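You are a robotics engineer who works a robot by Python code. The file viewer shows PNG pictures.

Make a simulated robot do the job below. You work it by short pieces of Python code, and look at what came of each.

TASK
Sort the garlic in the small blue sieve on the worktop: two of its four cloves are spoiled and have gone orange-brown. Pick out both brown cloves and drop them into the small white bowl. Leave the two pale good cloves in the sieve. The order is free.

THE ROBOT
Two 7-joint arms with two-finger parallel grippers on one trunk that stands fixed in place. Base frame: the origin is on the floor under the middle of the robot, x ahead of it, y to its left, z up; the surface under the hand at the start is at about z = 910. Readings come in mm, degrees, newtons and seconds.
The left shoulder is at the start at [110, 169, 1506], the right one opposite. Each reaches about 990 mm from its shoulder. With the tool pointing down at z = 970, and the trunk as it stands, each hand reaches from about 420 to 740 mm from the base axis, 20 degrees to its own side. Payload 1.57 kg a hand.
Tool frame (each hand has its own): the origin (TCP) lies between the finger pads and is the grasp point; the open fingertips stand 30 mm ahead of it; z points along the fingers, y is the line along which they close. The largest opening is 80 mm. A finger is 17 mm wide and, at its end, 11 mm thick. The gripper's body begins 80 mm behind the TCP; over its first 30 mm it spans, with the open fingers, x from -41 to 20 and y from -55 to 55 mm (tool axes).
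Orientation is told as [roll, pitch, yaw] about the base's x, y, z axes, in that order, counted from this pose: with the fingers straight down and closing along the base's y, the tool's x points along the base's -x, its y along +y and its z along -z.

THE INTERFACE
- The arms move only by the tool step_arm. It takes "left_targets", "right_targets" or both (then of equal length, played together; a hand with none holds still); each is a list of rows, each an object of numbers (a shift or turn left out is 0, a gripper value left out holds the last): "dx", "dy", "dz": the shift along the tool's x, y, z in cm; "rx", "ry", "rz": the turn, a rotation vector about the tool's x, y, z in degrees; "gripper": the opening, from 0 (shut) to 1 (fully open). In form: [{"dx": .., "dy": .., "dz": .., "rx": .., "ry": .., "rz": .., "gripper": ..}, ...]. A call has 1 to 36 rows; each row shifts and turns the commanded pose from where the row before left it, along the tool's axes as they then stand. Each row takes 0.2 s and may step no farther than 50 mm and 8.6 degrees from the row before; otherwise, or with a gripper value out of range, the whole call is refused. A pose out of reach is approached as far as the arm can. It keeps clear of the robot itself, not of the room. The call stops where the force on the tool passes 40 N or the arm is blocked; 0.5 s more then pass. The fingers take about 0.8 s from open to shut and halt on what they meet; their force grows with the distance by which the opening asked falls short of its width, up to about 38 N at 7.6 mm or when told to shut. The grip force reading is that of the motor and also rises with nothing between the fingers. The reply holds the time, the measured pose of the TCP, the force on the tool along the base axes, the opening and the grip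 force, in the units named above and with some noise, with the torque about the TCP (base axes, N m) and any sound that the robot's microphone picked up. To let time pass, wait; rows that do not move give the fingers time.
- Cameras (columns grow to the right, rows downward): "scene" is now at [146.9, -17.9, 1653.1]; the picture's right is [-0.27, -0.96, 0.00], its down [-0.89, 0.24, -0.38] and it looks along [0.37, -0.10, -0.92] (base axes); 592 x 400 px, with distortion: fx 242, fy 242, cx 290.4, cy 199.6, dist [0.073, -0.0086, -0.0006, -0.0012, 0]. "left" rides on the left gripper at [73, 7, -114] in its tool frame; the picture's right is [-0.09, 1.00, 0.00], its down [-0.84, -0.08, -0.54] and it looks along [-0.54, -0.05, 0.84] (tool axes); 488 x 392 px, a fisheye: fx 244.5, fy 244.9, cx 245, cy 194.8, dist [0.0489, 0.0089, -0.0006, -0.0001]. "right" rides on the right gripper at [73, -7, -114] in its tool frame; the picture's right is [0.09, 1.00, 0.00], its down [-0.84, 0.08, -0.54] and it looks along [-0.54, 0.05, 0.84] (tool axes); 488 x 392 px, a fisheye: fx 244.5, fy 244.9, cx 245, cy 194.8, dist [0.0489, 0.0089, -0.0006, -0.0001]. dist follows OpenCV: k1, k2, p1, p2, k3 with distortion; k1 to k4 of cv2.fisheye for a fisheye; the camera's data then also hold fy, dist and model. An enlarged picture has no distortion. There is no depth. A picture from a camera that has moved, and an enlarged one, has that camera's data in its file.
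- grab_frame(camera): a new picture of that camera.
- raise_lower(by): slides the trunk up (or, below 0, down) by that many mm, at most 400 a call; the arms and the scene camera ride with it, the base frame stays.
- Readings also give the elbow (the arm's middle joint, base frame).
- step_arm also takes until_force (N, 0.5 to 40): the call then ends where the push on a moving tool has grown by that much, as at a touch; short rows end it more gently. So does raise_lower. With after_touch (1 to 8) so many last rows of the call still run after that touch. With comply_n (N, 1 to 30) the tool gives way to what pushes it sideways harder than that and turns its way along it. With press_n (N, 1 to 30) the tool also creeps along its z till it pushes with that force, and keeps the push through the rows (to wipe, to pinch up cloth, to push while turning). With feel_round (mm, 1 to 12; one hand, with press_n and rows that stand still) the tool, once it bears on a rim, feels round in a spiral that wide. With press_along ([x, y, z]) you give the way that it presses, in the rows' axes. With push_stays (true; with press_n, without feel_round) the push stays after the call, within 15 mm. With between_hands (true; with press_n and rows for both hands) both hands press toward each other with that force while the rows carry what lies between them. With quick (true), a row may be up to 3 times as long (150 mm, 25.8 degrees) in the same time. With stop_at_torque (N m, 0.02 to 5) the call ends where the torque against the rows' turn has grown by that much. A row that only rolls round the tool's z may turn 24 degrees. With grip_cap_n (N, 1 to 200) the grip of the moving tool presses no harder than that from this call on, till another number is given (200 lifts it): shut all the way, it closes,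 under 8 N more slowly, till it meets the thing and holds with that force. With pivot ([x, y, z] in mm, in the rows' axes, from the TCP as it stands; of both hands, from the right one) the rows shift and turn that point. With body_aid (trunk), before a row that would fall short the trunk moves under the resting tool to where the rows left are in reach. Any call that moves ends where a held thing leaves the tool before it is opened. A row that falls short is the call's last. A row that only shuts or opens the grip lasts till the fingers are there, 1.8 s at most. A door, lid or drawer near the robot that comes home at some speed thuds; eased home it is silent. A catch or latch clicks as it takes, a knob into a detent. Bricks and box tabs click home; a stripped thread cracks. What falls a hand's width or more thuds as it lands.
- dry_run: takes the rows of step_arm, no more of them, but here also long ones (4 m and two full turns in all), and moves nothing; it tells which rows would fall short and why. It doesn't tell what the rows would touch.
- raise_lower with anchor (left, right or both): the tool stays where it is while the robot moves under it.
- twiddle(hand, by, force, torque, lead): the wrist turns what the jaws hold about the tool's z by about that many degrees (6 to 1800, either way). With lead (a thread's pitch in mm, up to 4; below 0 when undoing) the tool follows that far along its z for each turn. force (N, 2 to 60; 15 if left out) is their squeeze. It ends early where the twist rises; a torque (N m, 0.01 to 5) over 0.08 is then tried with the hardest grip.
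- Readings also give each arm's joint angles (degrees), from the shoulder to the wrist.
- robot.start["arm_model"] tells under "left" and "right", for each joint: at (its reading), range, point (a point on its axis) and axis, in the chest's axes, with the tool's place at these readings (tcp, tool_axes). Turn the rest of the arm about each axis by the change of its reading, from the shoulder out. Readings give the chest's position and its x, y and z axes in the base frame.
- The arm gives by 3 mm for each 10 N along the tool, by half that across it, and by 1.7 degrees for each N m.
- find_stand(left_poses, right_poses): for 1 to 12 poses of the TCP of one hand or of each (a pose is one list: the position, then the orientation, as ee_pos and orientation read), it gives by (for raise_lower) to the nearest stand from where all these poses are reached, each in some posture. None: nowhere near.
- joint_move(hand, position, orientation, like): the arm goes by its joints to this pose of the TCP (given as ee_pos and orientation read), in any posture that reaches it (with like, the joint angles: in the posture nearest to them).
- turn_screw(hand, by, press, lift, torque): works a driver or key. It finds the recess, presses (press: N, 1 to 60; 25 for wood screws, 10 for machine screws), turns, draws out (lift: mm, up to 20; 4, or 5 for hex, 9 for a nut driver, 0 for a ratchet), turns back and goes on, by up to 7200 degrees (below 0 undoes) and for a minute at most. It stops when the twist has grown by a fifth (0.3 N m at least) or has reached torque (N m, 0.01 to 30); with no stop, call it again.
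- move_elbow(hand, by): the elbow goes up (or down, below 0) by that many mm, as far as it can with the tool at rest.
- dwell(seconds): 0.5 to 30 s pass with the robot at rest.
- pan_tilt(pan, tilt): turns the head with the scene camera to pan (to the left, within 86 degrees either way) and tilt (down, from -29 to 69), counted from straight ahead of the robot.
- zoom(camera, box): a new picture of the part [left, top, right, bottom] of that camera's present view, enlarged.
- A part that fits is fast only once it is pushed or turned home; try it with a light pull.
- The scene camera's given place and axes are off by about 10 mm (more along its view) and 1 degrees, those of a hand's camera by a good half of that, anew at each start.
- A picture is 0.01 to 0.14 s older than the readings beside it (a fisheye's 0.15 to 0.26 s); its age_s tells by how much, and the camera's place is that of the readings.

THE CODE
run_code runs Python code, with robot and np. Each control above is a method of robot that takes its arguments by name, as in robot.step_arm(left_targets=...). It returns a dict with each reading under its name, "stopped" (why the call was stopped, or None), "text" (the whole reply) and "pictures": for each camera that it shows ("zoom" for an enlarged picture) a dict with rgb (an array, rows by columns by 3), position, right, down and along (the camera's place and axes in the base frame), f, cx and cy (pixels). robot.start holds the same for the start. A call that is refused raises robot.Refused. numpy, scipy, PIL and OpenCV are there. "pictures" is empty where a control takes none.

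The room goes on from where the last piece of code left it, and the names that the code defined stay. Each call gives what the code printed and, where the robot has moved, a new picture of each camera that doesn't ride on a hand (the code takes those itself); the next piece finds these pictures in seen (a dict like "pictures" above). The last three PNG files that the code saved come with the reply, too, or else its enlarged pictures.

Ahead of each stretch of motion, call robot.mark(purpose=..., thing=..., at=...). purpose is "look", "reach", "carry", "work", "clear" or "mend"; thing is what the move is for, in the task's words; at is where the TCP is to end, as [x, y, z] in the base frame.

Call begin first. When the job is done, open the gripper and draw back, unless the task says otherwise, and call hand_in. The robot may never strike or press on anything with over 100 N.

Request:
begin()

```text
The code runs in /workdir/runs/start0.
time_s: 0.0
left_ee_pos: [695.7, 88.2, 1220.2]
left_orientation: [0.0, 0.1, -0.1]
left_wrist_force: [-0.2, 0.2, 0.6]
left_moment: [0.01, -0.01, -0.03]
left_width: 79.7
left_grip_force: 0.2
left_joint angles: [20.7, 35.8, -18.4, 2.2, 11.1, -37.5, 19.3]
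left_elbow: [508.5, 152.2, 1455.7]
right_ee_pos: [507.2, -501.5, 1231.5]
right_orientation: [0.0, 0.0, 0.0]
right_wrist_force: [0.4, -0.5, -0.3]
right_moment: [0.0, 0.02, 0.0]
right_width: 80.0
right_grip_force: 0.1
right_joint angles: [-18.7, 36.5, 36.3, 6.1, -21.3, -39.5, -63.4]
right_elbow: [415.5, -328.9, 1451.0]
trunk travel left (down, up): [-820.0, 70.0]
chest position: [4.2, -1.0, 1421.3]
chest axes: [[1.0, 0.0, -0.0034], [0.0, 1.0, 0.0006], [0.0034, -0.0006, 1.0]]
head pan, tilt: [-15.4, 67.3]
at 0 s; pictures: scene
```

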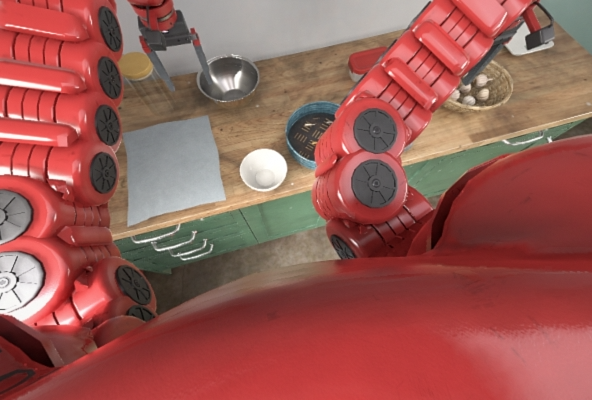

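```python
from PIL import Image
import cv2, json
print(robot.start.keys())
print(robot.start['arm_model'])
def save(p,name,scale=1):
    im=Image.fromarray(np.asarray(p['rgb']).astype(np.uint8))
    if scale!=1: im=im.resize((int(im.width*scale),int(im.height*scale)),Image.LANCZOS)
    im.save(name)
z=robot.zoom(camera='scene',box=[220,80,370,200])
print(z['text'])
print({k:v for k,v in z['pictures']['zoom'].items() if k!='rgb'})
save(z['pictures']['zoom'],'z.png')
l=robot.grab_frame(camera='left'); r=robot.grab_frame(camera='right')
save(l['pictures']['left'],'l.png',2); save(r['pictures']['right'],'r.png',2)
print({k:v for k,v in l['pictures']['left'].items() if k!='rgb'})
print({k:v for k,v in r['pictures']['right'].items() if k!='rgb'})
```

```text
dict_keys(['stopped', 'text', 'time_s', 'left_ee_pos', 'left_orientation', 'left_wrist_force', 'left_moment', 'left_width', 'left_grip_force', 'left_joint angles', 'left_elbow', 'right_ee_pos', 'right_orientation', 'right_wrist_force', 'right_moment', 'right_width', 'right_grip_force', 'right_joint angles', 'right_elbow', 'trunk travel left (down, up)', 'chest position', 'chest axes', 'head pan, tilt', 'pictures', 'arm_model'])
{'left': {'at': [20.65, 35.75, -18.42, 2.25, 11.09, -37.49, 19.26], 'range': [[-141.0, 141.0], [-24.0, 37.0], [-36.0, 36.0], [-17.0, 37.0], [-164.0, 164.0], [-39.0, 39.0], [-172.0, 172.0]], 'point': [[104.9, 170.3, 85.8], [188.0, 201.3, -63.9], [294.6, 222.1, -30.3], [503.5, 153.8, 37.9], [553.6, 136.3, 60.2], [687.0, 89.8, 21.1], [687.3, 89.7, -38.9]], 'axis': [[-0.0034, 0.0006, 1.0], [1.0582, -2.8072, 0.0053], [-0.5614, -0.208, 1.9083], [-1.0118, -3.8038, -0.7123], [-0.8706, 0.304, -0.3869], [-0.9882, -2.8326, -0.0021], [-0.0051, 0.001, 1.0]], 'slides': [False, False, False, False, False, False,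 False], 'tcp': [688.1, 89.6, -193.9], 'tool_axes': [[-1.0, -0.0005, -0.0051], [-0.0005, 1.0, -0.001], [0.0051, -0.001, -1.0]]}, 'right': {'at': [-18.72, 36.54, 36.28, 6.06, -21.28, -39.5, -63.42], 'range': [[-141.0, 141.0], [-24.0, 37.0], [-36.0, 36.0], [-17.0, 37.0], [-164.0, 164.0], [-39.0, 39.0], [-172.0, 172.0]], 'point': [[104.9, -168.4, 86.0], [190.1, -139.9, -61.7], [293.7, -140.7, -26.5], [411.5, -328.1, 30.8], [434.0, -373.3, 58.5], [497.3, -499.5, 29.6], [497.7, -499.6, -30.4]], 'axis': [[0.0034, -0.0006, -1.0], [0.9629, -2.8413, 0.005], [0.6419, 0.2143, -1.882], [-3.0156, -2.2899, -1.2893], [0.3907, -0.7851, 0.4805], [-2.6825, -1.3431, -0.013], [0.0055, -0.0013, -1.0]], 'slides': [False, False, False, False, False, False, False], 'tcp': [498.5, -499.8, -185.4], 'tool_axes': [[-1.0, -0.0003, -0.0055], [-0.0003, 1.0, -0.0013], [0.0055, -0.0013, -1.0]]}}
3.38 times; it has an f, cx and cy of its own
{'position': array([ 146.9,  -17.9, 1653.1]), 'right': array([-2.652e-01, -9.642e-01,  3.000e-04]), 'down': array([-0.8907,  0.2448, -0.3831]), 'along': array([ 0.3693, -0.1018, -0.9237]), 'f': 818.9, 'cx': 280.5, 'cy': 397.6, 'age_s': 0.046}
{'position': array([ 623.1,   95.1, 1336. ]), 'right': array([ 9.200e-02,  9.958e-01, -6.000e-04]), 'down': array([ 0.8369, -0.077 ,  0.5419]), 'along': array([ 0.5396, -0.0504, -0.8405]), 'f': 244.5, 'cx': 245.0, 'cy': 194.8, 'fy': 244.9, 'dist': array([ 0.0489,  0.0089, -0.0006, -0.0001]), 'model': 'fisheye', 'age_s': 0.24}
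{'position': array([ 433.3, -508. , 1345.1]), 'right': array([-9.290e-02,  9.957e-01, -3.000e-04]), 'down': array([0.8378, 0.0784, 0.5403]), 'along': array([ 0.538 ,  0.0498, -0.8415]), 'f': 244.5, 'cx': 245.0, 'cy': 194.8, 'fy': 244.9, 'dist': array([ 0.0489,  0.0089, -0.0006, -0.0001]), 'model': 'fisheye', 'age_s': 0.175}
at 0 s; pictures: z.png, l.png, r.png
```

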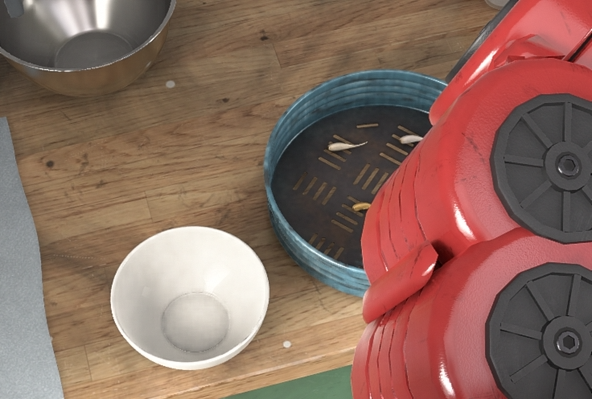

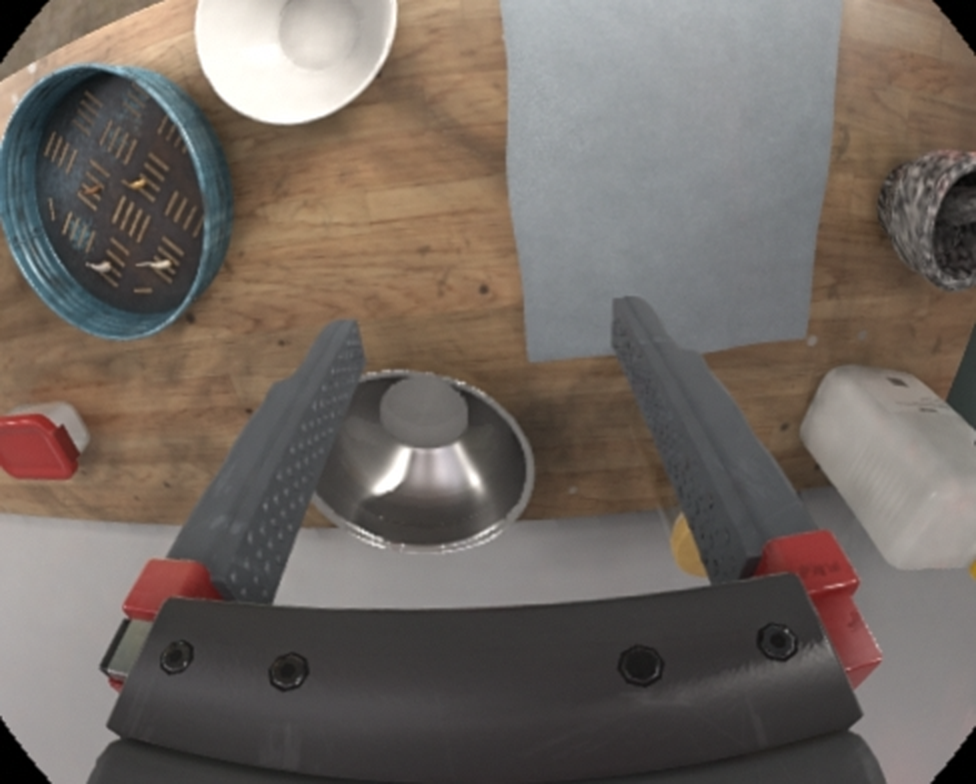

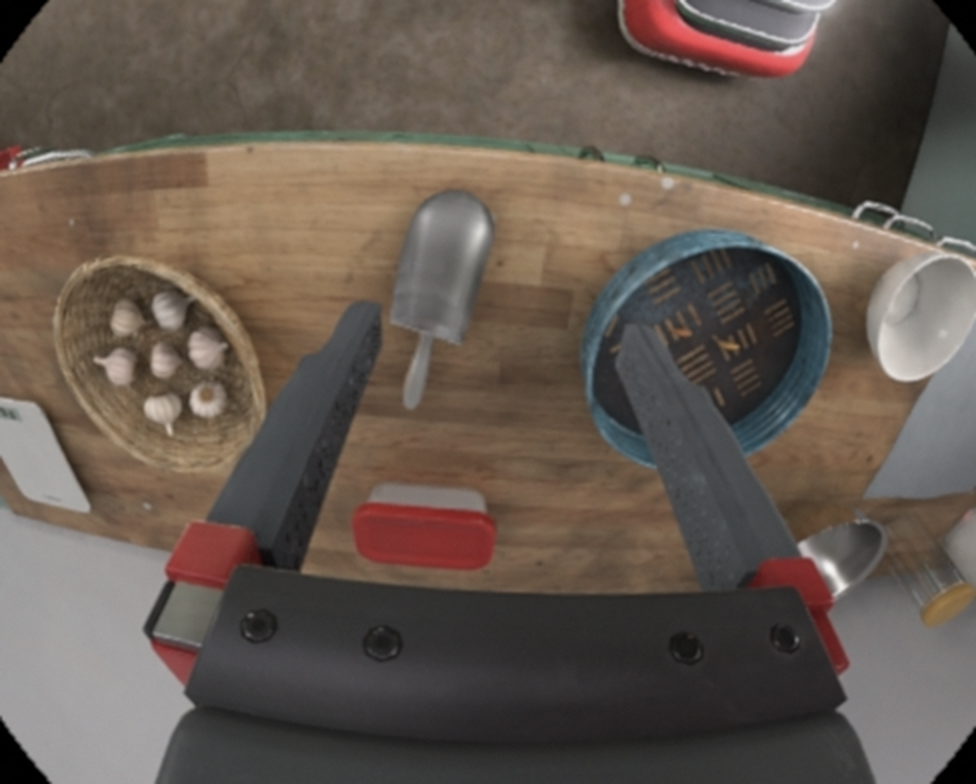

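```python
def meta(p): return {k:v for k,v in p.items() if k!='rgb'}
zl=robot.zoom(camera='left',box=[0,25,130,175])['pictures']['zoom']
zr=robot.zoom(camera='right',box=[285,105,425,240])['pictures']['zoom']
zs=robot.zoom(camera='scene',box=[280,95,360,175])['pictures']['zoom']
for p,n in ((zl,'zl.png'),(zr,'zr.png'),(zs,'zs.png')):
    print(meta(p),p['rgb'].shape); save(p,n,2)
```

```text
{'position': array([ 623.1,   95.1, 1336. ]), 'right': array([ 9.200e-02,  9.958e-01, -6.000e-04]), 'down': array([ 0.8369, -0.077 ,  0.5419]), 'along': array([ 0.5396, -0.0504, -0.8405]), 'f': 237.1, 'cx': 508.3, 'cy': 508.3, 'age_s': 0.24} (488, 488, 3)
{'position': array([ 433.3, -508. , 1345.1]), 'right': array([-9.290e-02,  9.957e-01, -3.000e-04]), 'down': array([0.8378, 0.0784, 0.5403]), 'along': array([ 0.538 ,  0.0498, -0.8415]), 'f': 652.8, 'cx': -108.2, 'cy': 320.0, 'age_s': 0.175} (488, 488, 3)
{'position': array([ 146.9,  -17.9, 1653.1]), 'right': array([-2.652e-01, -9.642e-01,  3.000e-04]), 'down': array([-0.8907,  0.2448, -0.3831]), 'along': array([ 0.3693, -0.1018, -0.9237]), 'f': 1227.5, 'cx': 146.8, 'cy': 523.0, 'age_s': 0.046} (399, 592, 3)
at 0 s; pictures: zl.png, zr.png, zs.png
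```

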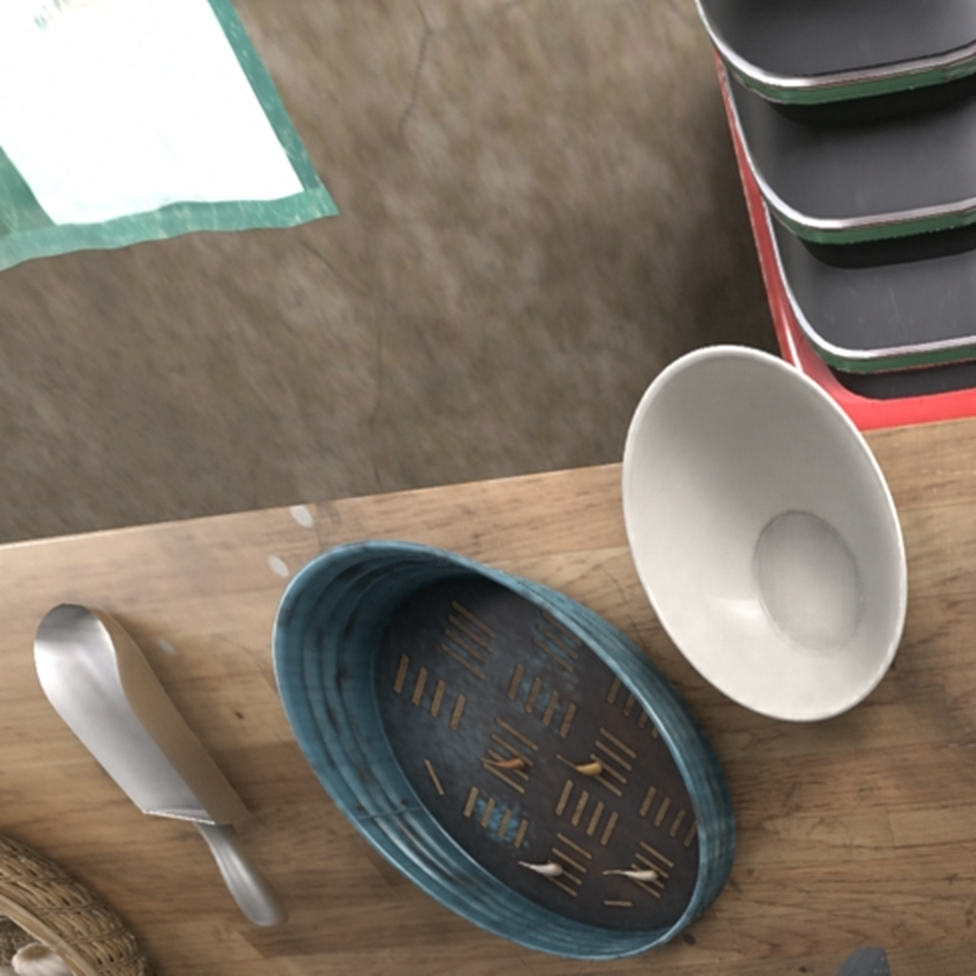

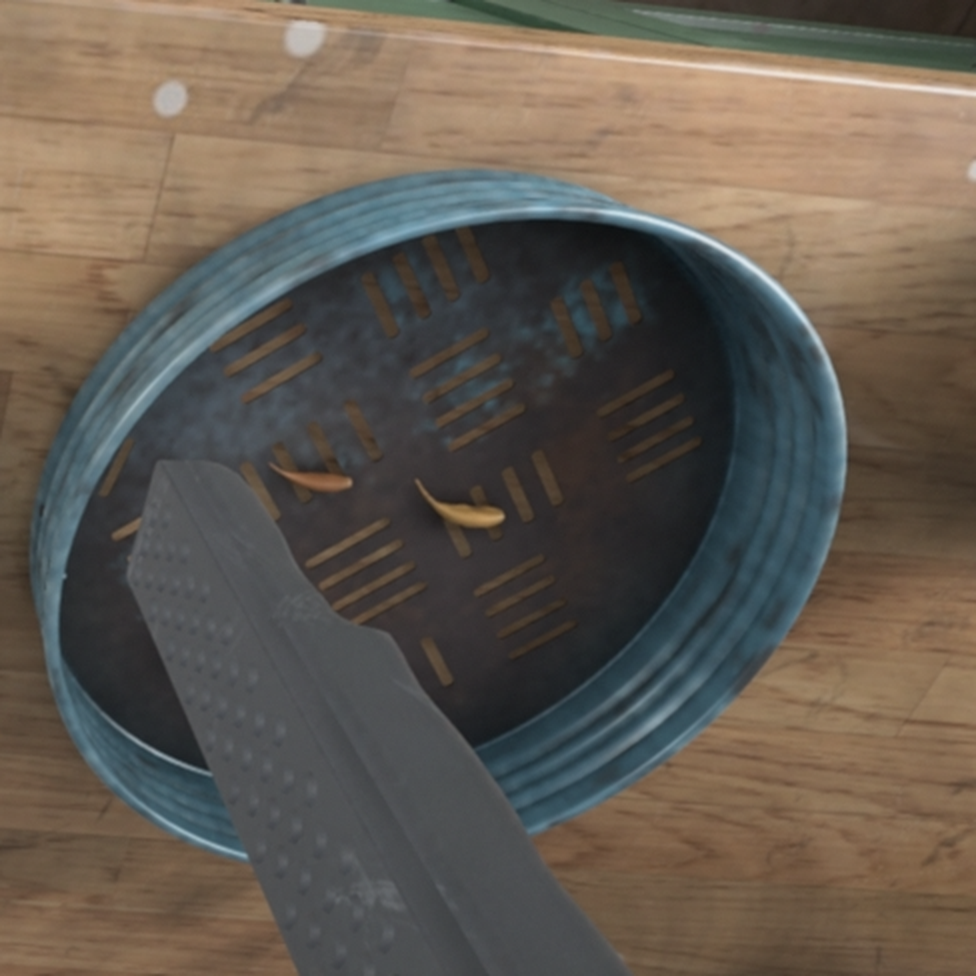

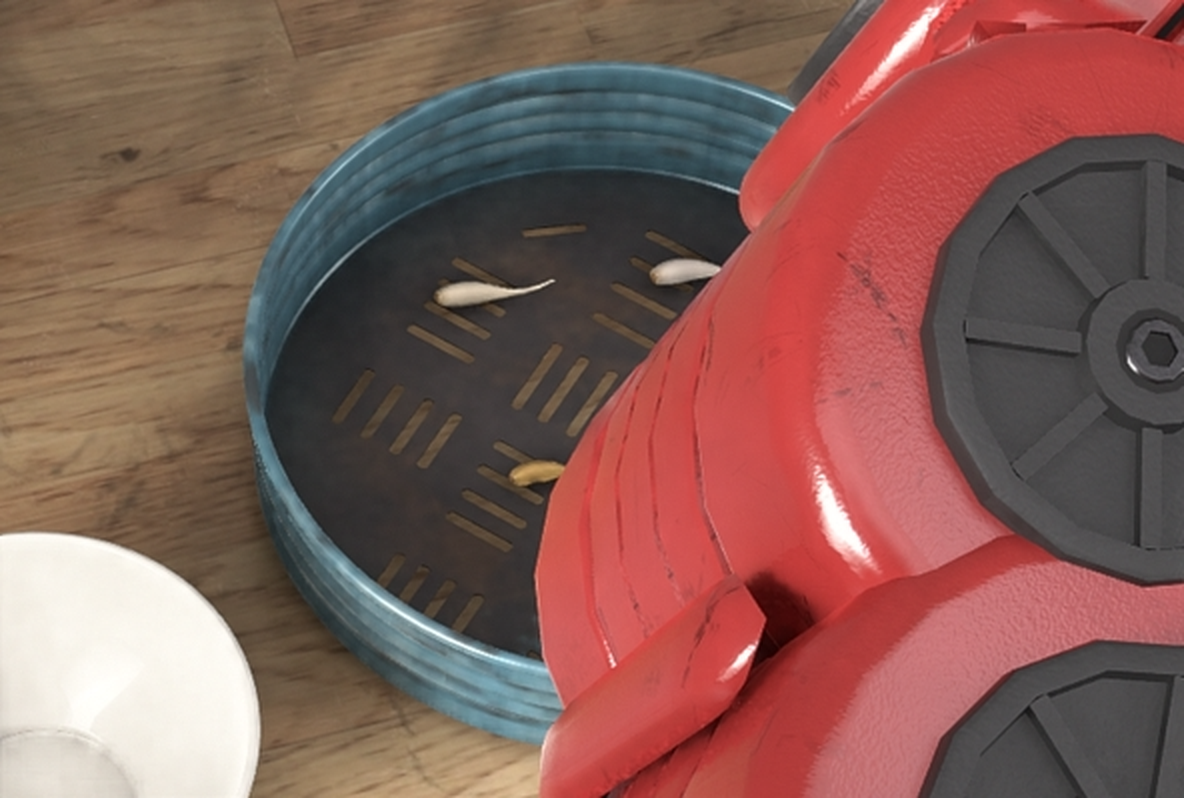

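```python
def ray(p,u,v):
    if p.get('model')=='fisheye':
        K=np.array([[p['f'],0,p['cx']],[0,p['fy'],p['cy']],[0,0,1.]])
        x,y=cv2.fisheye.undistortPoints(np.array([[[u,v]]],float),K,np.array(p['dist'],float))[0,0]
    elif 'dist' in p:
        K=np.array([[p['f'],0,p['cx']],[0,p['fy'],p['cy']],[0,0,1.]])
        x,y=cv2.undistortPoints(np.array([[[u,v]]],float),K,np.array(p['dist'],float))[0,0]
    else:
        x=(u-p['cx'])/p['f']; y=(v-p['cy'])/p['f']
    d=x*np.array(p['right'])+y*np.array(p['down'])+np.array(p['along'])
    return np.array(p['position'],float), d/np.linalg.norm(d)
def onz(p,u,v,z):
    o,d=ray(p,u,v); return o+d*(z-o[2])/d[2]
def tri(rays):
    A=np.zeros((3,3));b=np.zeros(3)
    for o,d in rays:
        M=np.eye(3)-np.outer(d,d);A+=M;b+=M@o
    x=np.linalg.solve(A,b)
    return x,[round(float(np.linalg.norm(np.cross(x-o,d))),1) for o,d in rays]
def proj(p,X):
    d=np.array(X,float)-p['position']
    c=np.array([d@p['right'],d@p['down'],d@p['along']])
    if p.get('model')=='fisheye':
        K=np.array([[p['f'],0,p['cx']],[0,p['fy'],p['cy']],[0,0,1.]])
        return cv2.fisheye.distortPoints(np.array([[c[:2]/c[2]]]),K,np.array(p['dist'],float))[0,0]
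    return np.array([p['cx']+p['f']*c[0]/c[2],p['cy']+p['f']*c[1]/c[2]])
np.set_printoptions(precision=1,suppress=True)
print('yellow',tri([ray(zl,592/2,768/2),ray(zr,474/2,515/2),ray(zs,540/2,471/2)]))
print('yellow lr',tri([ray(zl,592/2,768/2),ray(zr,474/2,515/2)]))
print('brown',tri([ray(zl,512/2,764/2),ray(zr,325/2,482/2)]))
print('pale1',tri([ray(zl,643/2,875/2),ray(zs,465/2,293/2)]))
print('pale2',tri([ray(zl,548/2,869/2),ray(zs,682/2,271/2)]))
print('spot1',tri([ray(zl,302/2,516/2),ray(zr,305/2,38/2)]))
print('spot2',tri([ray(zl,278/2,566/2),ray(zr,171/2,98/2)]))
zl2=robot.zoom(camera='left',box=[30,75,95,145])['pictures']['zoom']
print(meta(zl2)); save(zl2,'zl2.png',2)
def ortho(p,x0,x1,y0,y1,z,s=4):
    # top view: up=+x, left=+y
    xs=np.arange(x1,x0,-1/s); ys=np.arange(y1,y0,-1/s)
    X,Y=np.meshgrid(xs,ys,indexing='ij')
    D=np.stack([X,Y,np.full_like(X,z)],-1)-p['position']
    c=np.stack([D@p['right'],D@p['down'],D@p['along']],-1)
    xn=c[...,0]/c[...,2]; yn=c[...,1]/c[...,2]
    if p.get('model')=='fisheye':
        r=np.hypot(xn,yn); t=np.arctan(r); k=p['dist']
        td=t*(1+k[0]*t**2+k[1]*t**4+k[2]*t**6+k[3]*t**8); xn=xn*td/r; yn=yn*td/r
    u=p['cx']+p['f']*xn; v=p['cy']+p.get('fy',p['f'])*yn
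    im=cv2.remap(np.asarray(p['rgb']).astype(np.uint8),u.astype(np.float32),v.astype(np.float32),cv2.INTER_CUBIC)
    return im
def grid(im,x0,x1,y0,y1,s,step):
    im=im.copy(); ov=im.copy()
    for x in np.arange(np.ceil(x0/step)*step,x1,step):
        r=int(round((x1-x)*s)); cv2.line(ov,(0,r),(im.shape[1],r),(0,255,0),1); 
    for y in np.arange(np.ceil(y0/step)*step,y1,step):
        c=int(round((y1-y)*s)); cv2.line(ov,(c,0),(c,im.shape[0]),(0,255,0),1); 
    im=cv2.addWeighted(im,0.75,ov,0.25,0)
    for x in np.arange(np.ceil(x0/step)*step,x1,step):
        r=int(round((x1-x)*s));cv2.putText(im,str(int(x)),(2,r-2),0,0.4,(255,255,0),1)
    for y in np.arange(np.ceil(y0/step)*step,y1,step):
        c=int(round((y1-y)*s));cv2.putText(im,str(int(y)),(c+2,12),0,0.4,(255,255,0),1)
    return im
def topv(p,x0,x1,y0,y1,z,s,step,name):
    Image.fromarray(grid(ortho(p,x0,x1,y0,y1,z,s),x0,x1,y0,y1,s,step)).save(name)
topv(zl,440,760,-380,60,915,2.5,20,'tl.png')
topv(zr,480,720,-360,-120,915,4,20,'tr.png')
```

```text
yellow (array([ 628.8, -239.5,  921.8]), [2.1, 2.1, 2.9])
yellow lr (array([ 628.8, -237.7,  920.4]), [1.2, 1.2])
brown (array([ 620.4, -296.6,  921.7]), [1.3, 1.3])
pale1 (array([ 712.4, -239.4,  922.9]), [0.3, 0.3])
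pale2 (array([ 700.4, -319.5,  922.5]), [0.3, 0.3])
spot1 (array([ 478.6, -345.1,  913.2]), [0.1, 0.1])
spot2 (array([ 498.9, -381.4,  913.7]), [0.2, 0.2])
{'position': array([ 623.1,   95.1, 1336. ]), 'right': array([ 0.1,  1. , -0. ]), 'down': array([ 0.8, -0.1,  0.5]), 'along': array([ 0.5, -0.1, -0.8]), 'f': 898.4, 'cx': 1113.4, 'cy': 657.0, 'age_s': 0.24}
at 0 s; pictures: zl2.png, tl.png, tr.png
```

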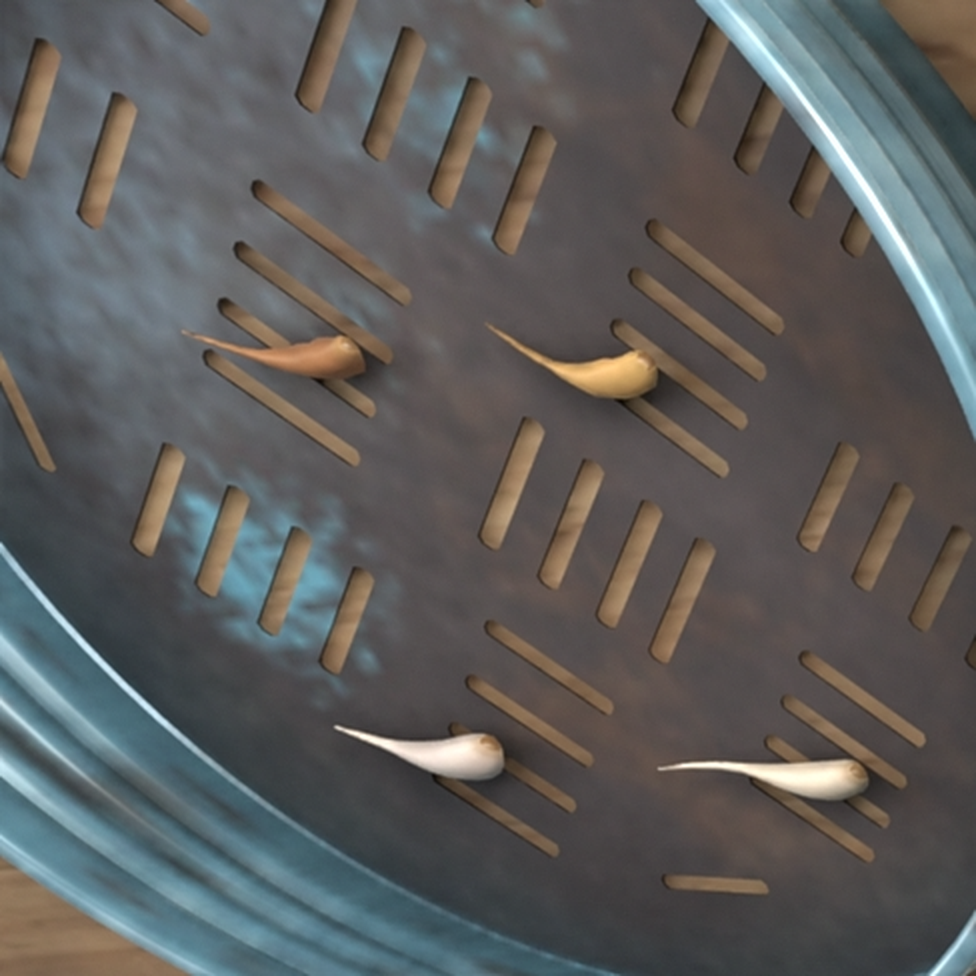

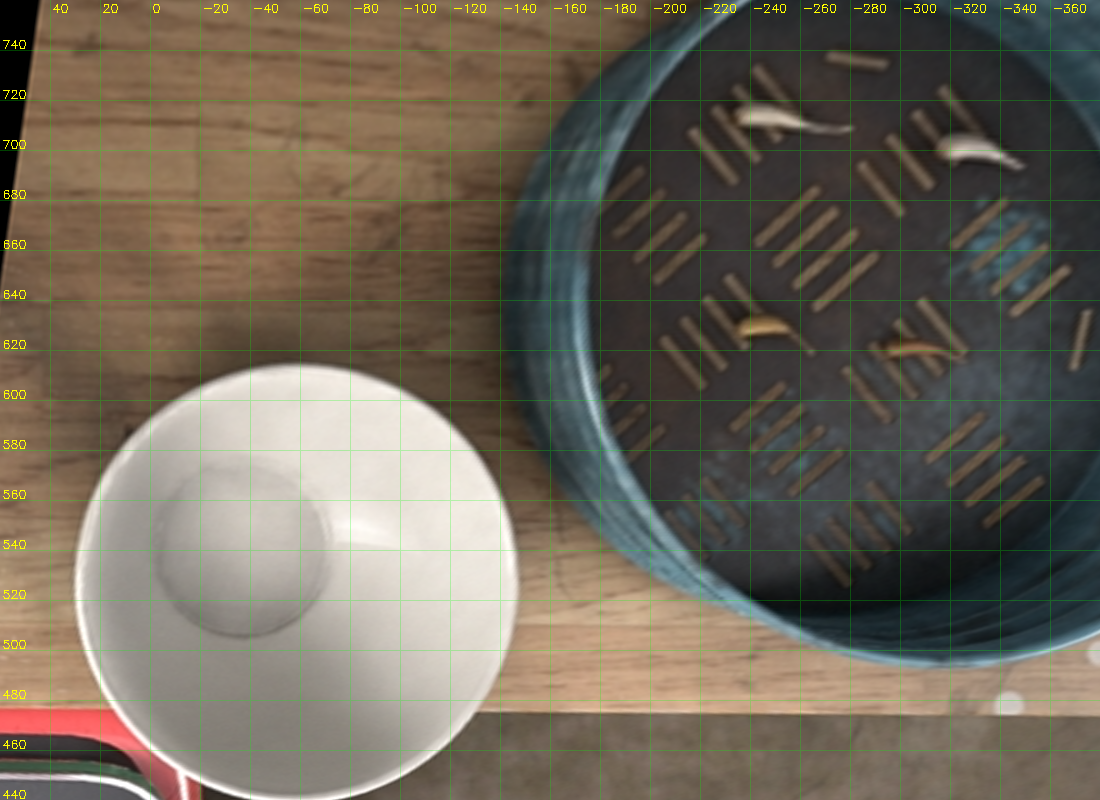

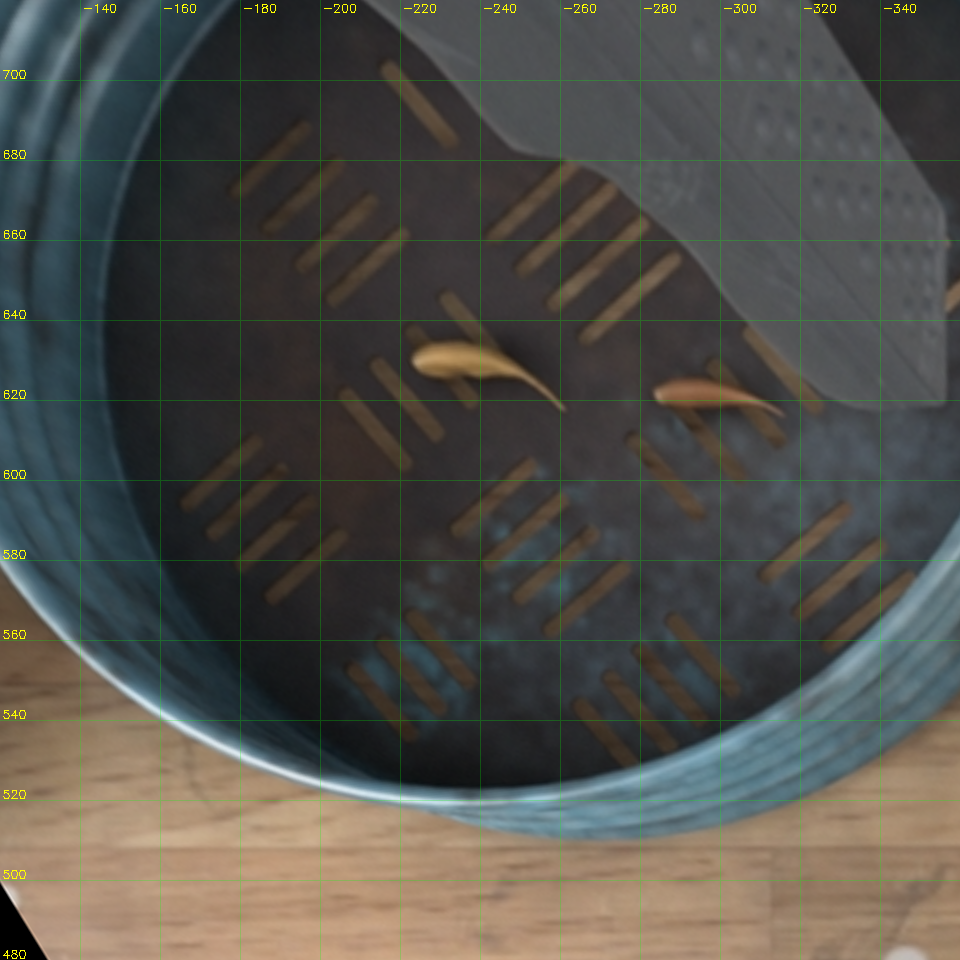

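```python
from scipy.spatial.transform import Rotation as Rot, Slerp
from scipy.optimize import least_squares
z0=z['pictures']['zoom']
def fitcircle(obs,x0):
    def res(q):
        return [np.hypot(*(onz(p,u,v,q[2])[:2]-q[:2]))-q[3] for p,u,v in obs]
    s=least_squares(res,x0); return s.x,np.array(res(s.x))
ob=[(z0,u,v) for u,v in [(190,227),(111,295),(269,297),(190,369),(133,250),(247,250)]]+[(zl,u/2,v/2) for u,v in [(730,346),(624,480),(906,580),(805,720),(660,372),(850,420),(680,650)]]
print('bowl',fitcircle(ob,[540,-35,985,75]))
os_=[(zr,u/2,v/2) for u,v in [(560,212),(842,460),(790,300),(60,620),(160,400),(330,262),(700,715),(200,845)]]+[(zl,u/2,v/2) for u,v in [(275,650),(370,543),(600,958),(700,850),(600,660),(400,865)]]+[(zs,u/2,v/2) for u,v in [(600,65),(250,350),(400,610),(330,175)]]
print('sieve',fitcircle(os_,[640,-270,965,130]))
R0=np.diag([-1.,1,-1])
def Rof(o): return Rot.from_euler('xyz',o,degrees=True).as_matrix()@R0
def rows_from(p0,Rs,poses):
    rows=[];p=np.array(p0,float);R=Rs
    for (q,Q,g) in poses:
        d=R.T@(np.array(q)-p)/10; rv=Rot.from_matrix(R.T@Q).as_rotvec(degrees=True)
        row=dict(dx=float(d[0]),dy=float(d[1]),dz=float(d[2]),rx=float(rv[0]),ry=float(rv[1]),rz=float(rv[2]))
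        if g is not None: row['gripper']=float(g)
        rows.append(row);p=np.array(q,float);R=Q
    return rows
st=robot.start
p0=st['right_ee_pos'];Rs=Rof(st['right_orientation'])
for yaw in (90,-90):
    Q=Rof([0,0,yaw])
    poses=[([620,-297,1040],Q,None),([620,-297,946],Q,None),([620,-297,1040],Q,None),([540,-35,1050],Q,None),([540,-35,1000],Q,None),([540,-35,1050],Q,None),([629,-238,1030],Q,None),([629,-238,946],Q,None)]
    print(yaw,robot.dry_run(right_targets=rows_from(p0,Rs,poses))['text'])
```

```text
bowl (array([541. , -36.5, 975.3,  75.4]), array([ 1.9, -2. ,  0.5,  0.4,  0.3, -1. ,  0.1, -1.1,  0.5, -0.8,  0.2,
        0.7,  0.3]))
sieve (array([ 638.3, -269.4,  965.3,  127. ]), array([ 0.7,  0.7,  2.3, -2.5, -2.7,  1. , -6.2, -1.3,  0.8,  1.6,  3.5,
        0.7, -1.5, -1.5,  3.9,  0.1, -0.1,  0.5]))
90 right hand would fall short: row 1, 2, 3, 4, 5, 6, 7, 8 (row 1: joint 2, 3, 6 at its end (1 is at the shoulder); short by 295.0 mm and 88.0 degrees; another posture of the arm reaches the last pose; with body_aid the robot looks for a place from which the rows are in reach)
-90 right hand would fall short: row 1, 2, 3, 4, 5, 6, 7, 8 (row 1: joint 2, 3, 6 at its end (1 is at the shoulder); short by 295.0 mm and 88.0 degrees; another posture of the arm reaches the last pose; with body_aid the robot looks for a place from which the rows are in reach)
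at 0 s; pictures: scene
```

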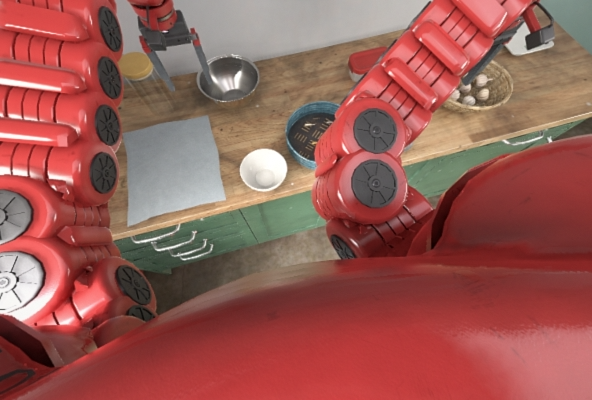

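```python
def dry(poses,p0=p0,Rs=Rs,hand='right'):
    r=robot.dry_run(**{hand+'_targets':rows_from(p0,Rs,poses)}); return r['text']
P0=np.array(p0)
for d in ([20,0,0],[-20,0,0],[0,20,0],[0,-20,0],[0,0,20],[0,0,-20],[0,0,-100],[60,60,0],[113,204,0],[113,204,-100],[113,204,-190]):
    print(d,dry([(P0+d,Rs,None)]))
for yaw in (90,-90):
    print(robot.find_stand(right_poses=[[620,-297,1040,0,0,yaw],[620,-297,946,0,0,yaw],[540,-35,1050,0,0,yaw],[540,-35,1000,0,0,yaw],[629,-238,946,0,0,yaw]])['text'])
    print('L',robot.find_stand(left_poses=[[620,-297,1040,0,0,yaw],[620,-297,946,0,0,yaw],[540,-35,1050,0,0,yaw],[540,-35,1000,0,0,yaw],[629,-238,946,0,0,yaw]])['text'])
```

```text
[20, 0, 0] every row is in reach
[-20, 0, 0] right hand would fall short: row 1 (row 1: joint 2, 3, 6 at its end (1 is at the shoulder); short by 17.0 mm and 0.0 degrees; no clear posture reaches the last pose from here; it does with the tool turned by [-11.0, 11.0, 0.0] degrees about the base axes; with body_aid the robot looks for a place from which the rows are in reach)
[0, 20, 0] right hand would fall short: row 1 (row 1: joint 2, 3, 6 at its end (1 is at the shoulder); short by 16.0 mm and 0.0 degrees; no clear posture reaches the last pose from here; it does with the tool turned by [-11.0, 11.0, 0.0] degrees about the base axes; with body_aid the robot looks for a place from which the rows are in reach)
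[0, -20, 0] every row is in reach
[0, 0, 20] right hand would fall short: row 1 (row 1: joint 2, 3, 6 at its end (1 is at the shoulder); short by 10.0 mm and 0.0 degrees; no clear posture reaches the last pose from here; it does with the tool turned by [-11.0, 11.0, 0.0] degrees about the base axes; with body_aid the robot looks for a place from which the rows are in reach)
[0, 0, -20] right hand would fall short: row 1 (row 1: joint 2, 3, 6 at its end (1 is at the shoulder); short by 13.0 mm and 0.0 degrees; no clear posture reaches the last pose from here; it does with the tool turned by [-11.0, 11.0, 0.0] degrees about the base axes; with body_aid the robot looks for a place from which the rows are in reach)
[0, 0, -100] right hand would fall short: row 1 (row 1: joint 2, 3, 6 at its end (1 is at the shoulder); short by 92.0 mm and 0.0 degrees; the last pose is in reach with the trunk moved by -100.0 mm; with body_aid the robot looks for a place from which the rows are in reach)
[60, 60, 0] every row is in reach
[113, 204, 0] right hand would fall short: row 1 (row 1: joint 2, 3, 6 at its end (1 is at the shoulder); short by 210.0 mm and 0.0 degrees; another posture of the arm reaches the last pose; with body_aid the robot looks for a place from which the rows are in reach)
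[113, 204, -100] right hand would fall short: row 1 (row 1: joint 2, 3, 6 at its end (1 is at the shoulder); short by 245.0 mm and 0.0 degrees; the last pose is in reach with the trunk moved by -100.0 mm; with body_aid the robot looks for a place from which the rows are in reach)
[113, 204, -190] right hand would fall short: row 1 (row 1: joint 2, 3, 6 at its end (1 is at the shoulder); short by 294.0 mm and 0.0 degrees; another posture of the arm reaches the last pose; with body_aid the robot looks for a place from which the rows are in reach)
by: None
L by: None
by: None
L by: None
at 0 s; pictures: scene
```

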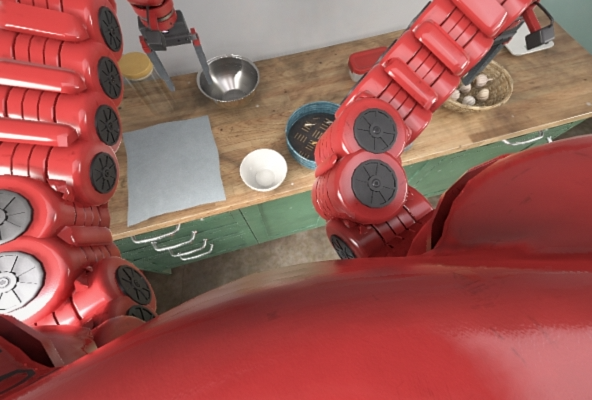

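```python
AM=st['arm_model']; CP=np.array(st['chest position'],float); CA=np.array(st['chest axes'],float).T
def fk(hand,q,dz=0,pts=False):
    m=AM[hand]; R=np.eye(3); t=np.zeros(3); P=[]
    for i in range(7):
        a=np.array(m['axis'][i]); c=np.array(m['point'][i])
        P.append(R@c+t)
        Ri=Rot.from_rotvec(a*np.radians(q[i]-m['at'][i])).as_matrix()
        t=R@(c-Ri@c)+t; R=R@Ri
    p=CP+CA@(R@np.array(m['tcp'])+t)+[0,0,dz]; Q=CA@R@np.array(m['tool_axes']).T
    if pts: return p,Q,[CP+CA@x+[0,0,dz] for x in P]
    return p,Q
print(fk('right',AM['right']['at']))
def ik(hand,p,Q,q0,dz=0,w=0.02):
    rg=np.array(AM[hand]['range']); sc=np.linalg.norm(AM[hand]['axis'],axis=1)
    q0=np.clip(q0,rg[:,0]+1e-3,rg[:,1]-1e-3)
    def res(q):
        a,A=fk(hand,q,dz)
        return np.r_[a-p,5*Rot.from_matrix(A@Q.T).as_rotvec(degrees=True),w*sc*(q-q0)]
    s=least_squares(res,q0,bounds=(rg[:,0],rg[:,1]),max_nfev=60)
    return s.x,np.linalg.norm(s.fun[:6])
for P in ([620,-297,1040],[620,-297,946],[629,-238,946],[629,-238,1030],[540,-35,1050],[540,-35,1020],[540,-35,1000],[560,-45,1020]):
    print(P,[robot.find_stand(right_poses=[P+[0,0,yaw]])['text'] for yaw in (90,0,-90)],[robot.find_stand(left_poses=[P+[0,0,yaw]])['text'] for yaw in (90,0,-90)])
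```

```text
(array([ 502.1, -500.7, 1233.9]), array([[-1., -0.,  0.],
       [-0.,  1., -0.],
       [-0., -0., -1.]]))
[620, -297, 1040] ['by: 0.0', 'by: 0.0', 'by: 0.0'] ['by: None', 'by: None', 'by: None']
[620, -297, 946] ['by: -100.0', 'by: -100.0', 'by: -100.0'] ['by: None', 'by: None', 'by: None']
[629, -238, 946] ['by: -100.0', 'by: -100.0', 'by: -100.0'] ['by: None', 'by: None', 'by: None']
[629, -238, 1030] ['by: 0.0', 'by: 0.0', 'by: 0.0'] ['by: None', 'by: None', 'by: None']
[540, -35, 1050] ['by: None', 'by: None', 'by: None'] ['by: None', 'by: None', 'by: None']
[540, -35, 1020] ['by: None', 'by: None', 'by: None'] ['by: None', 'by: None', 'by: None']
[540, -35, 1000] ['by: 0.0', 'by: 0.0', 'by: 0.0'] ['by: 0.0', 'by: 0.0', 'by: 0.0']
[560, -45, 1020] ['by: None', 'by: None', 'by: None'] ['by: 0.0', 'by: 0.0', 'by: 0.0']
at 0 s; pictures: scene
```

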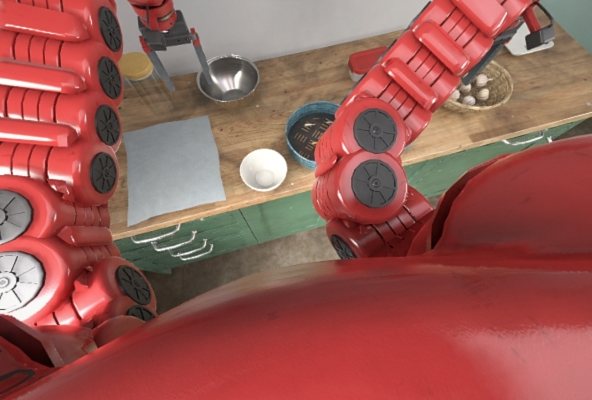

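```python
import time
def rotv(v):
    th=np.linalg.norm(v,axis=-1)[...,None,None]; k=v/np.maximum(th[...,0],1e-12)
    K=np.zeros(v.shape[:-1]+(3,3)); K[...,0,1]=-k[...,2];K[...,0,2]=k[...,1];K[...,1,0]=k[...,2];K[...,1,2]=-k[...,0];K[...,2,0]=-k[...,1];K[...,2,1]=k[...,0]
    return np.eye(3)+np.sin(th)*K+(1-np.cos(th))*K@K
def fkv(hand,q):
    m=AM[hand]; n=len(q); R=np.tile(np.eye(3),(n,1,1)); t=np.zeros((n,3))
    for i in range(7):
        a=np.array(m['axis'][i]); c=np.array(m['point'][i])
        Ri=rotv(a[None]*np.radians(q[:,i]-m['at'][i])[:,None])
        t=np.einsum('nij,nj->ni',R,c-Ri@c)+t; R=R@Ri
    return CP+(R@np.array(m['tcp'])+t)@CA.T, CA@R@np.array(m['tool_axes']).T
def ikv(hand,P,Q,q,it=60):
    rg=np.array(AM[hand]['range']); sc=np.linalg.norm(AM[hand]['axis'],axis=1); q=q.copy(); n=len(q)
    def err(q):
        a,A=fkv(hand,q); return np.c_[a-P,4*Rot.from_matrix(A@np.swapaxes(Q,-1,-2)).as_rotvec(degrees=True)]
    for k in range(it):
        e=err(q); J=np.stack([(err(q+np.eye(7)[i]*0.01/sc[i])-e)/0.01 for i in range(7)],-1)
        for rep in range(2):
            dq=-np.einsum('nji,nj->ni',J,np.linalg.solve(J@np.swapaxes(J,1,2)+0.5*np.eye(6),e[...,None])[...,0])
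            blk=((q<=rg[:,0])&(dq<0))|((q>=rg[:,1])&(dq>0)); J=J*(~blk)[:,None,:]
        dq*=np.minimum(1,20/np.abs(dq).max(1,keepdims=True).clip(1e-9))
        q=np.clip(q+dq/sc,rg[:,0],rg[:,1])
    return q,np.linalg.norm(err(q),axis=1)
t0=time.time()
rng=np.random.default_rng(0); rg=np.array(AM['right']['range'])
rs=np.arange(380,700,20); zs_=np.arange(1340,860,-30); NS=8
PP=np.array([[109+r,-169,zz] for zz in zs_ for r in rs for k in range(NS)],float)
q0=rng.uniform(rg[:,0],rg[:,1],(len(PP),7)); q0[:,0]*=0.3;q0[:,4]*=0.3;q0[:,6]*=0.3;q0[:,1]=np.abs(q0[:,1]);q0[:,5]=-np.abs(q0[:,5])
qq,ee=ikv('right',PP,R0,q0,40)
E=ee.reshape(len(zs_),len(rs),NS).min(-1)
print('    ',' '.join('%3d'%r for r in rs))
for i,zz in enumerate(zs_): print('%4d'%zz,' '.join('  #' if e<1.5 else '%3d'%e for e in E[i]))
print(time.time()-t0)
```

```text
380 400 420 440 460 480 500 520 540 560 580 600 620 640 660 680
1340 109  92 120  84  78  73  66  60  53  46  41  38  47  49  60  75
1310  93  82  91  65  57  51  44  37  29  22  16  20  28  40  52  67
1280 120  64  52  49  35  28  20  12   4   #   #   9  21  33  46  59
1250 107 114  34  21  12   4   #   #   #   #   #   2  14  27  40  53
1220  59  42  26  12   #   #   #   #   #   #   #   #   9  22  36  50
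1190  54  40  26  13   #   #   #   #   #   #   #   #   5  19  33  47
1160   #  54  22   9   #   #   #   #   #   #   #   #   3  17  32  46
1130  36  26  21   #   #   #   #   #   #   #   #   #   2  17  32  46
1100  13   #   #   #   #   #   #   #   #   #   #   #   4  18  33  48
1070   #   #   #   #   #   #   #   #   #   #   #   #   6  21  35  50
1040   #   #   #   #   #   #   #   #   #   #   #   #  10  24  39  54
1010   #   #   #   #   #   #   #   #   #   #   #   #  15  29  44  60
 980   #   #   #   #   #   #   #   #   #   #   #   7  21  35  50  66
 950   #   #   #   #   #   #   #   #   #   #   #  14  28  43  59  73
 920   #   #   #   #   #   #   #   #   #   #   9  23  37  52  67  82
 890   #   #   #   #   #   #   #   #   #   6  20  33  47  63  77  91
2.2724921703338623
at 0 s; pictures: none, as the robot has not moved
```

```python
def sols(P,Q,n=200,hand='right'):
    q0=rng.uniform(rg[:,0],rg[:,1],(n,7))
    q,e=ikv(hand,np.array(P,float),Q,q0,60); q=q[e<0.5]
    return q[np.argsort(q[:,2]+100*(q[:,3]>0))]
Q=Rof([0,0,90])
for P in ([620,-297,1040],[620,-297,946],[540,-35,1020]):
    s=sols(P,Q); s=s[np.abs(s[:,4])<95]; print(P,len(s))
    for q in s[::max(1,len(s)//14)]: print('  ',q, fk('right',q,pts=True)[2][3])
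for yaw in (90,-90):
  for mid in ([620,-440,1150],[640,-400,1100],[600,-480,1100],[650,-400,1050]):
    poses=[(mid,Rof([0,0,yaw/2]),None),([620,-297,1040],Rof([0,0,yaw]),None),([620,-297,946],Rof([0,0,yaw]),None)]
    print(yaw,mid,dry(poses))
```

```text
[620, -297, 1040] 36
   [ 27.8  30.1 -13.4  -4.6   0.1 -23.9 -91.2] [ 490.1 -294.4 1395.9]
   [ 23.9  30.4 -10.5  -5.5   0.5 -23.  -93.1] [ 497.  -290.3 1401.9]
   [ 19.4  30.7  -7.1  -6.4   0.6 -22.2 -95.4] [ 503.8 -285.9 1407.1]
   [ 13.3  31.   -2.4  -7.2   0.3 -21.4 -98.7] [ 510.7 -280.3 1411.6]
   [  10.4   31.1   -0.1   -7.4    0.   -21.2 -100.2] [ 513.1 -277.7 1413. ]
   [   7.5   31.1    2.2   -7.5   -0.3  -21.  -101.8] [ 514.9 -275.  1413.9]
   [   3.7   31.1    5.3   -7.6   -0.7  -21.  -103.9] [ 516.3 -271.3 1414.2]
   [  -2.6   31.1   10.2   -7.4   -1.3  -21.2 -107.3] [ 516.3 -264.6 1413. ]
   [ -24.5   29.3   26.7   -3.3    1.7  -25.2 -119.2] [ 498.3 -228.9 1386.6]
   [ 46.5  19.7 -28.8  11.  -28.4 -37.8 -95.2] [ 430.  -279.8 1273.7]
   [ 44.6  18.7 -28.4  12.8 -31.6 -39.  -98.5] [ 430.5 -268.8 1261.9]
   [ 44.6  18.7 -28.4  12.8 -31.6 -39.  -98.5] [ 430.5 -268.8 1261.9]
   [ 44.6  18.7 -28.4  12.8 -31.6 -39.  -98.5] [ 430.5 -268.8 1261.9]
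   [ 44.6  18.7 -28.4  12.8 -31.6 -39.  -98.5] [ 430.5 -268.8 1261.9]
   [ 44.6  18.7 -28.4  12.8 -31.6 -39.  -98.5] [ 430.5 -268.8 1261.9]
   [ 44.6  18.7 -28.4  12.8 -31.6 -39.  -98.5] [ 430.5 -268.8 1261.9]
   [ 47.   24.1 -26.9   5.  -14.4 -33.  -86.8] [ 440.2 -307.1 1320.9]
   [ 43.5  26.5 -24.2   1.8  -7.8 -30.  -85.6] [ 452.9 -309.8 1348.1]
[620, -297, 946] 45
   [ 24.1  24.7 -10.3  -1.3  -6.  -23.2 -92.1] [ 495.2 -292.3 1306.5]
   [ 21.5  25.   -8.4  -2.   -4.7 -22.6 -93.4] [ 500.3 -289.8 1310.6]
   [ 17.8  25.3  -5.7  -2.7  -3.  -21.9 -95.5] [ 506.5 -286.1 1315.1]
   [  10.5   25.7   -0.2   -3.6   -0.1  -20.9 -100.1] [ 515.2 -278.2 1320.5]
   [   0.6   25.7    7.5   -3.8    3.8  -20.7 -107. ] [ 519.7 -266.4 1321.5]
   [ -14.8   24.2   19.    -2.    11.5  -22.9 -116.2] [ 510.4 -243.  1308.7]
   [ 38.2  18.1 -21.2   9.1 -23.4 -32.6 -95. ] [ 442.  -281.3 1230.4]
   [  31.8   15.5  -18.3   15.   -26.   -36.9 -103.3] [ 435.4 -253.3 1188.7]
   [  30.6   15.3  -17.5   15.7  -25.6  -37.4 -104. ] [ 435.3 -250.9 1184.1]
   [  30.3   15.3  -17.4   15.8  -25.5  -37.5 -104.1] [ 435.3 -250.5 1183.2]
   [  29.6   15.2  -16.9   16.1  -25.1  -37.7 -104.5] [ 435.3 -249.3 1180.6]
   [-11.5  13.   21.2  18.4  35.7 -38.7 -90.7] [ 428.5 -294.5 1171. ]
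   [-15.3  12.8  24.   17.2  39.1 -37.6 -91.8] [ 429.5 -291.1 1181.7]
   [-18.   12.8  25.8  16.1  41.  -36.8 -93.1] [ 430.7 -286.8 1189.7]
   [-19.9  12.8  27.   15.3  42.1 -36.3 -94.2] [ 431.8 -283.1 1195.2]
[540, -35, 1020] 31
   [ 29.2  25.2 -36.   -0.9 -13.9 -27.4 -45.8] [ 430.2 -141.8 1350.3]
   [ 23.2  27.9 -32.6  -3.6  -5.9 -24.3 -46.3] [ 443.9 -126.8 1373.2]
   [ 18.5  29.2 -29.9  -5.4  -2.2 -22.4 -47.8] [ 452.6 -114.3 1386.1]
   [ 10.7  30.5 -25.2  -8.    1.3 -19.6 -51.1] [ 465.9  -94.9 1401.3]
   [  5.3  31.  -21.6  -9.5   2.5 -18.  -53.7] [ 474.9  -82.9 1408.8]
   [ -0.7  31.3 -17.2 -11.    2.9 -16.4 -56.8] [ 484.6  -71.2 1414.9]
   [-15.5  31.6  -5.3 -13.4   1.3 -13.7 -64.9] [ 503.4  -52.1 1422.4]
   [-16.6  31.6  -4.4 -13.5   1.1 -13.6 -65.5] [ 504.3  -51.3 1422.6]
   [-17.   31.6  -4.1 -13.5   1.1 -13.6 -65.7] [ 504.6  -51.  1422.7]
   [-17.   31.6  -4.1 -13.5   1.  -13.6 -65.7] [ 504.6  -51.  1422.7]
   [-18.8  31.6  -2.5 -13.7   0.7 -13.4 -66.7] [ 505.9  -49.7 1423.1]
   [-27.8  31.7   5.4 -14.   -1.5 -13.  -71.8] [ 508.3  -45.4 1423.8]
   [-33.8  31.7  10.6 -13.8  -3.  -13.2 -75.1] [ 505.8  -44.1 1423.4]
   [-41.9  31.8  17.6 -13.1  -4.6 -14.1 -79.8] [ 497.   -42.7 1421.6]
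   [-59.6  31.3  31.4  -9.6  -4.4 -17.9 -90.4] [ 460.5  -34.5 1409.4]
   [-66.7  30.5  36.   -7.6  -1.6 -20.  -94.5] [ 441.7  -27.2 1399.4]
90 [620, -440, 1150] every row is in reach
90 [640, -400, 1100] every row is in reach
90 [600, -480, 1100] every row is in reach
90 [650, -400, 1050] every row is in reach
-90 [620, -440, 1150] every row is in reach
-90 [640, -400, 1100] every row is in reach
-90 [600, -480, 1100] every row is in reach
-90 [650, -400, 1050] every row is in reach
at 0 s; pictures: scene
```

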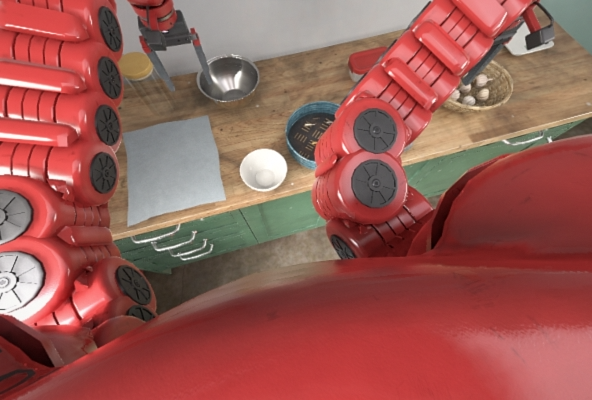

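```python
def bez(pts,n,ease=True):
    from math import comb
    pts=np.array(pts,float); k=len(pts)-1
    tt=np.linspace(0,1,400); C=sum(comb(k,i)*((1-tt)**(k-i)*tt**i)[:,None]*pts[i] for i in range(k+1))
    L=np.r_[0,np.cumsum(np.linalg.norm(np.diff(C,axis=0),axis=1))]
    s=np.arange(1,n+1)/n
    if ease: s=0.35*s+0.65*(3*s**2-2*s**3)
    return np.stack([np.interp(s*L[-1],L,C[:,j]) for j in range(3)],1),s
for yaw in (90,-90):
    Q=Rof([0,0,yaw])
    for ctrl in ([630,-460,1170],[610,-450,1170]):
        C,s=bez([p0,ctrl,[620,-297,1020]],14)
        ap=[(c,Rof([0,0,yaw*k]),None) for c,k in zip(C,s)]
        rest=[([620,-297,946],Q,None),([620,-297,1025],Q,None),([545,-45,1035],Q,None),([545,-45,985],Q,None),([545,-45,1035],Q,None),([629,-238,1025],Q,None),([629,-238,946],Q,None),([629,-238,1025],Q,None),([541,-36,1035],Q,None),([541,-36,975],Q,None),([541,-36,1035],Q,None),([580,-150,1120],Q,None)]
        print(yaw,ctrl,dry(ap+rest))
```

```text
90 [630, -460, 1170] right hand would fall short: row 17, 18, 19, 20, 23, 24, 25, 26 (row 17: joint 2, 3 at its end (1 is at the shoulder); short by 254.0 mm and 0.0 degrees; no clear posture reaches the last pose from here; it does with the tool turned by [0.0, 15.0, 0.0] degrees about the base axes; with body_aid the robot looks for a place from which the rows are in reach)
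90 [610, -450, 1170] right hand would fall short: row 17, 19, 20, 23, 25, 26 (row 17: joint 3, 6 at its end (1 is at the shoulder); short by 207.0 mm and 0.0 degrees; no clear posture reaches the last pose from here; it does with the tool turned by [0.0, 15.0, 0.0] degrees about the base axes; with body_aid the robot looks for a place from which the rows are in reach)
-90 [630, -460, 1170] right hand would fall short: row 17, 18, 19, 20, 23, 24, 25, 26 (row 17: joint 2, 3 at its end (1 is at the shoulder); short by 254.0 mm and 0.0 degrees; no clear posture reaches the last pose from here; it does with the tool turned by [0.0, 15.0, 0.0] degrees about the base axes; with body_aid the robot looks for a place from which the rows are in reach)
-90 [610, -450, 1170] right hand would fall short: row 17, 19, 20, 23, 25, 26 (row 17: joint 3, 6 at its end (1 is at the shoulder); short by 207.0 mm and 0.0 degrees; no clear posture reaches the last pose from here; it does with the tool turned by [0.0, 15.0, 0.0] degrees about the base axes; with body_aid the robot looks for a place from which the rows are in reach)
at 0 s; pictures: scene
```

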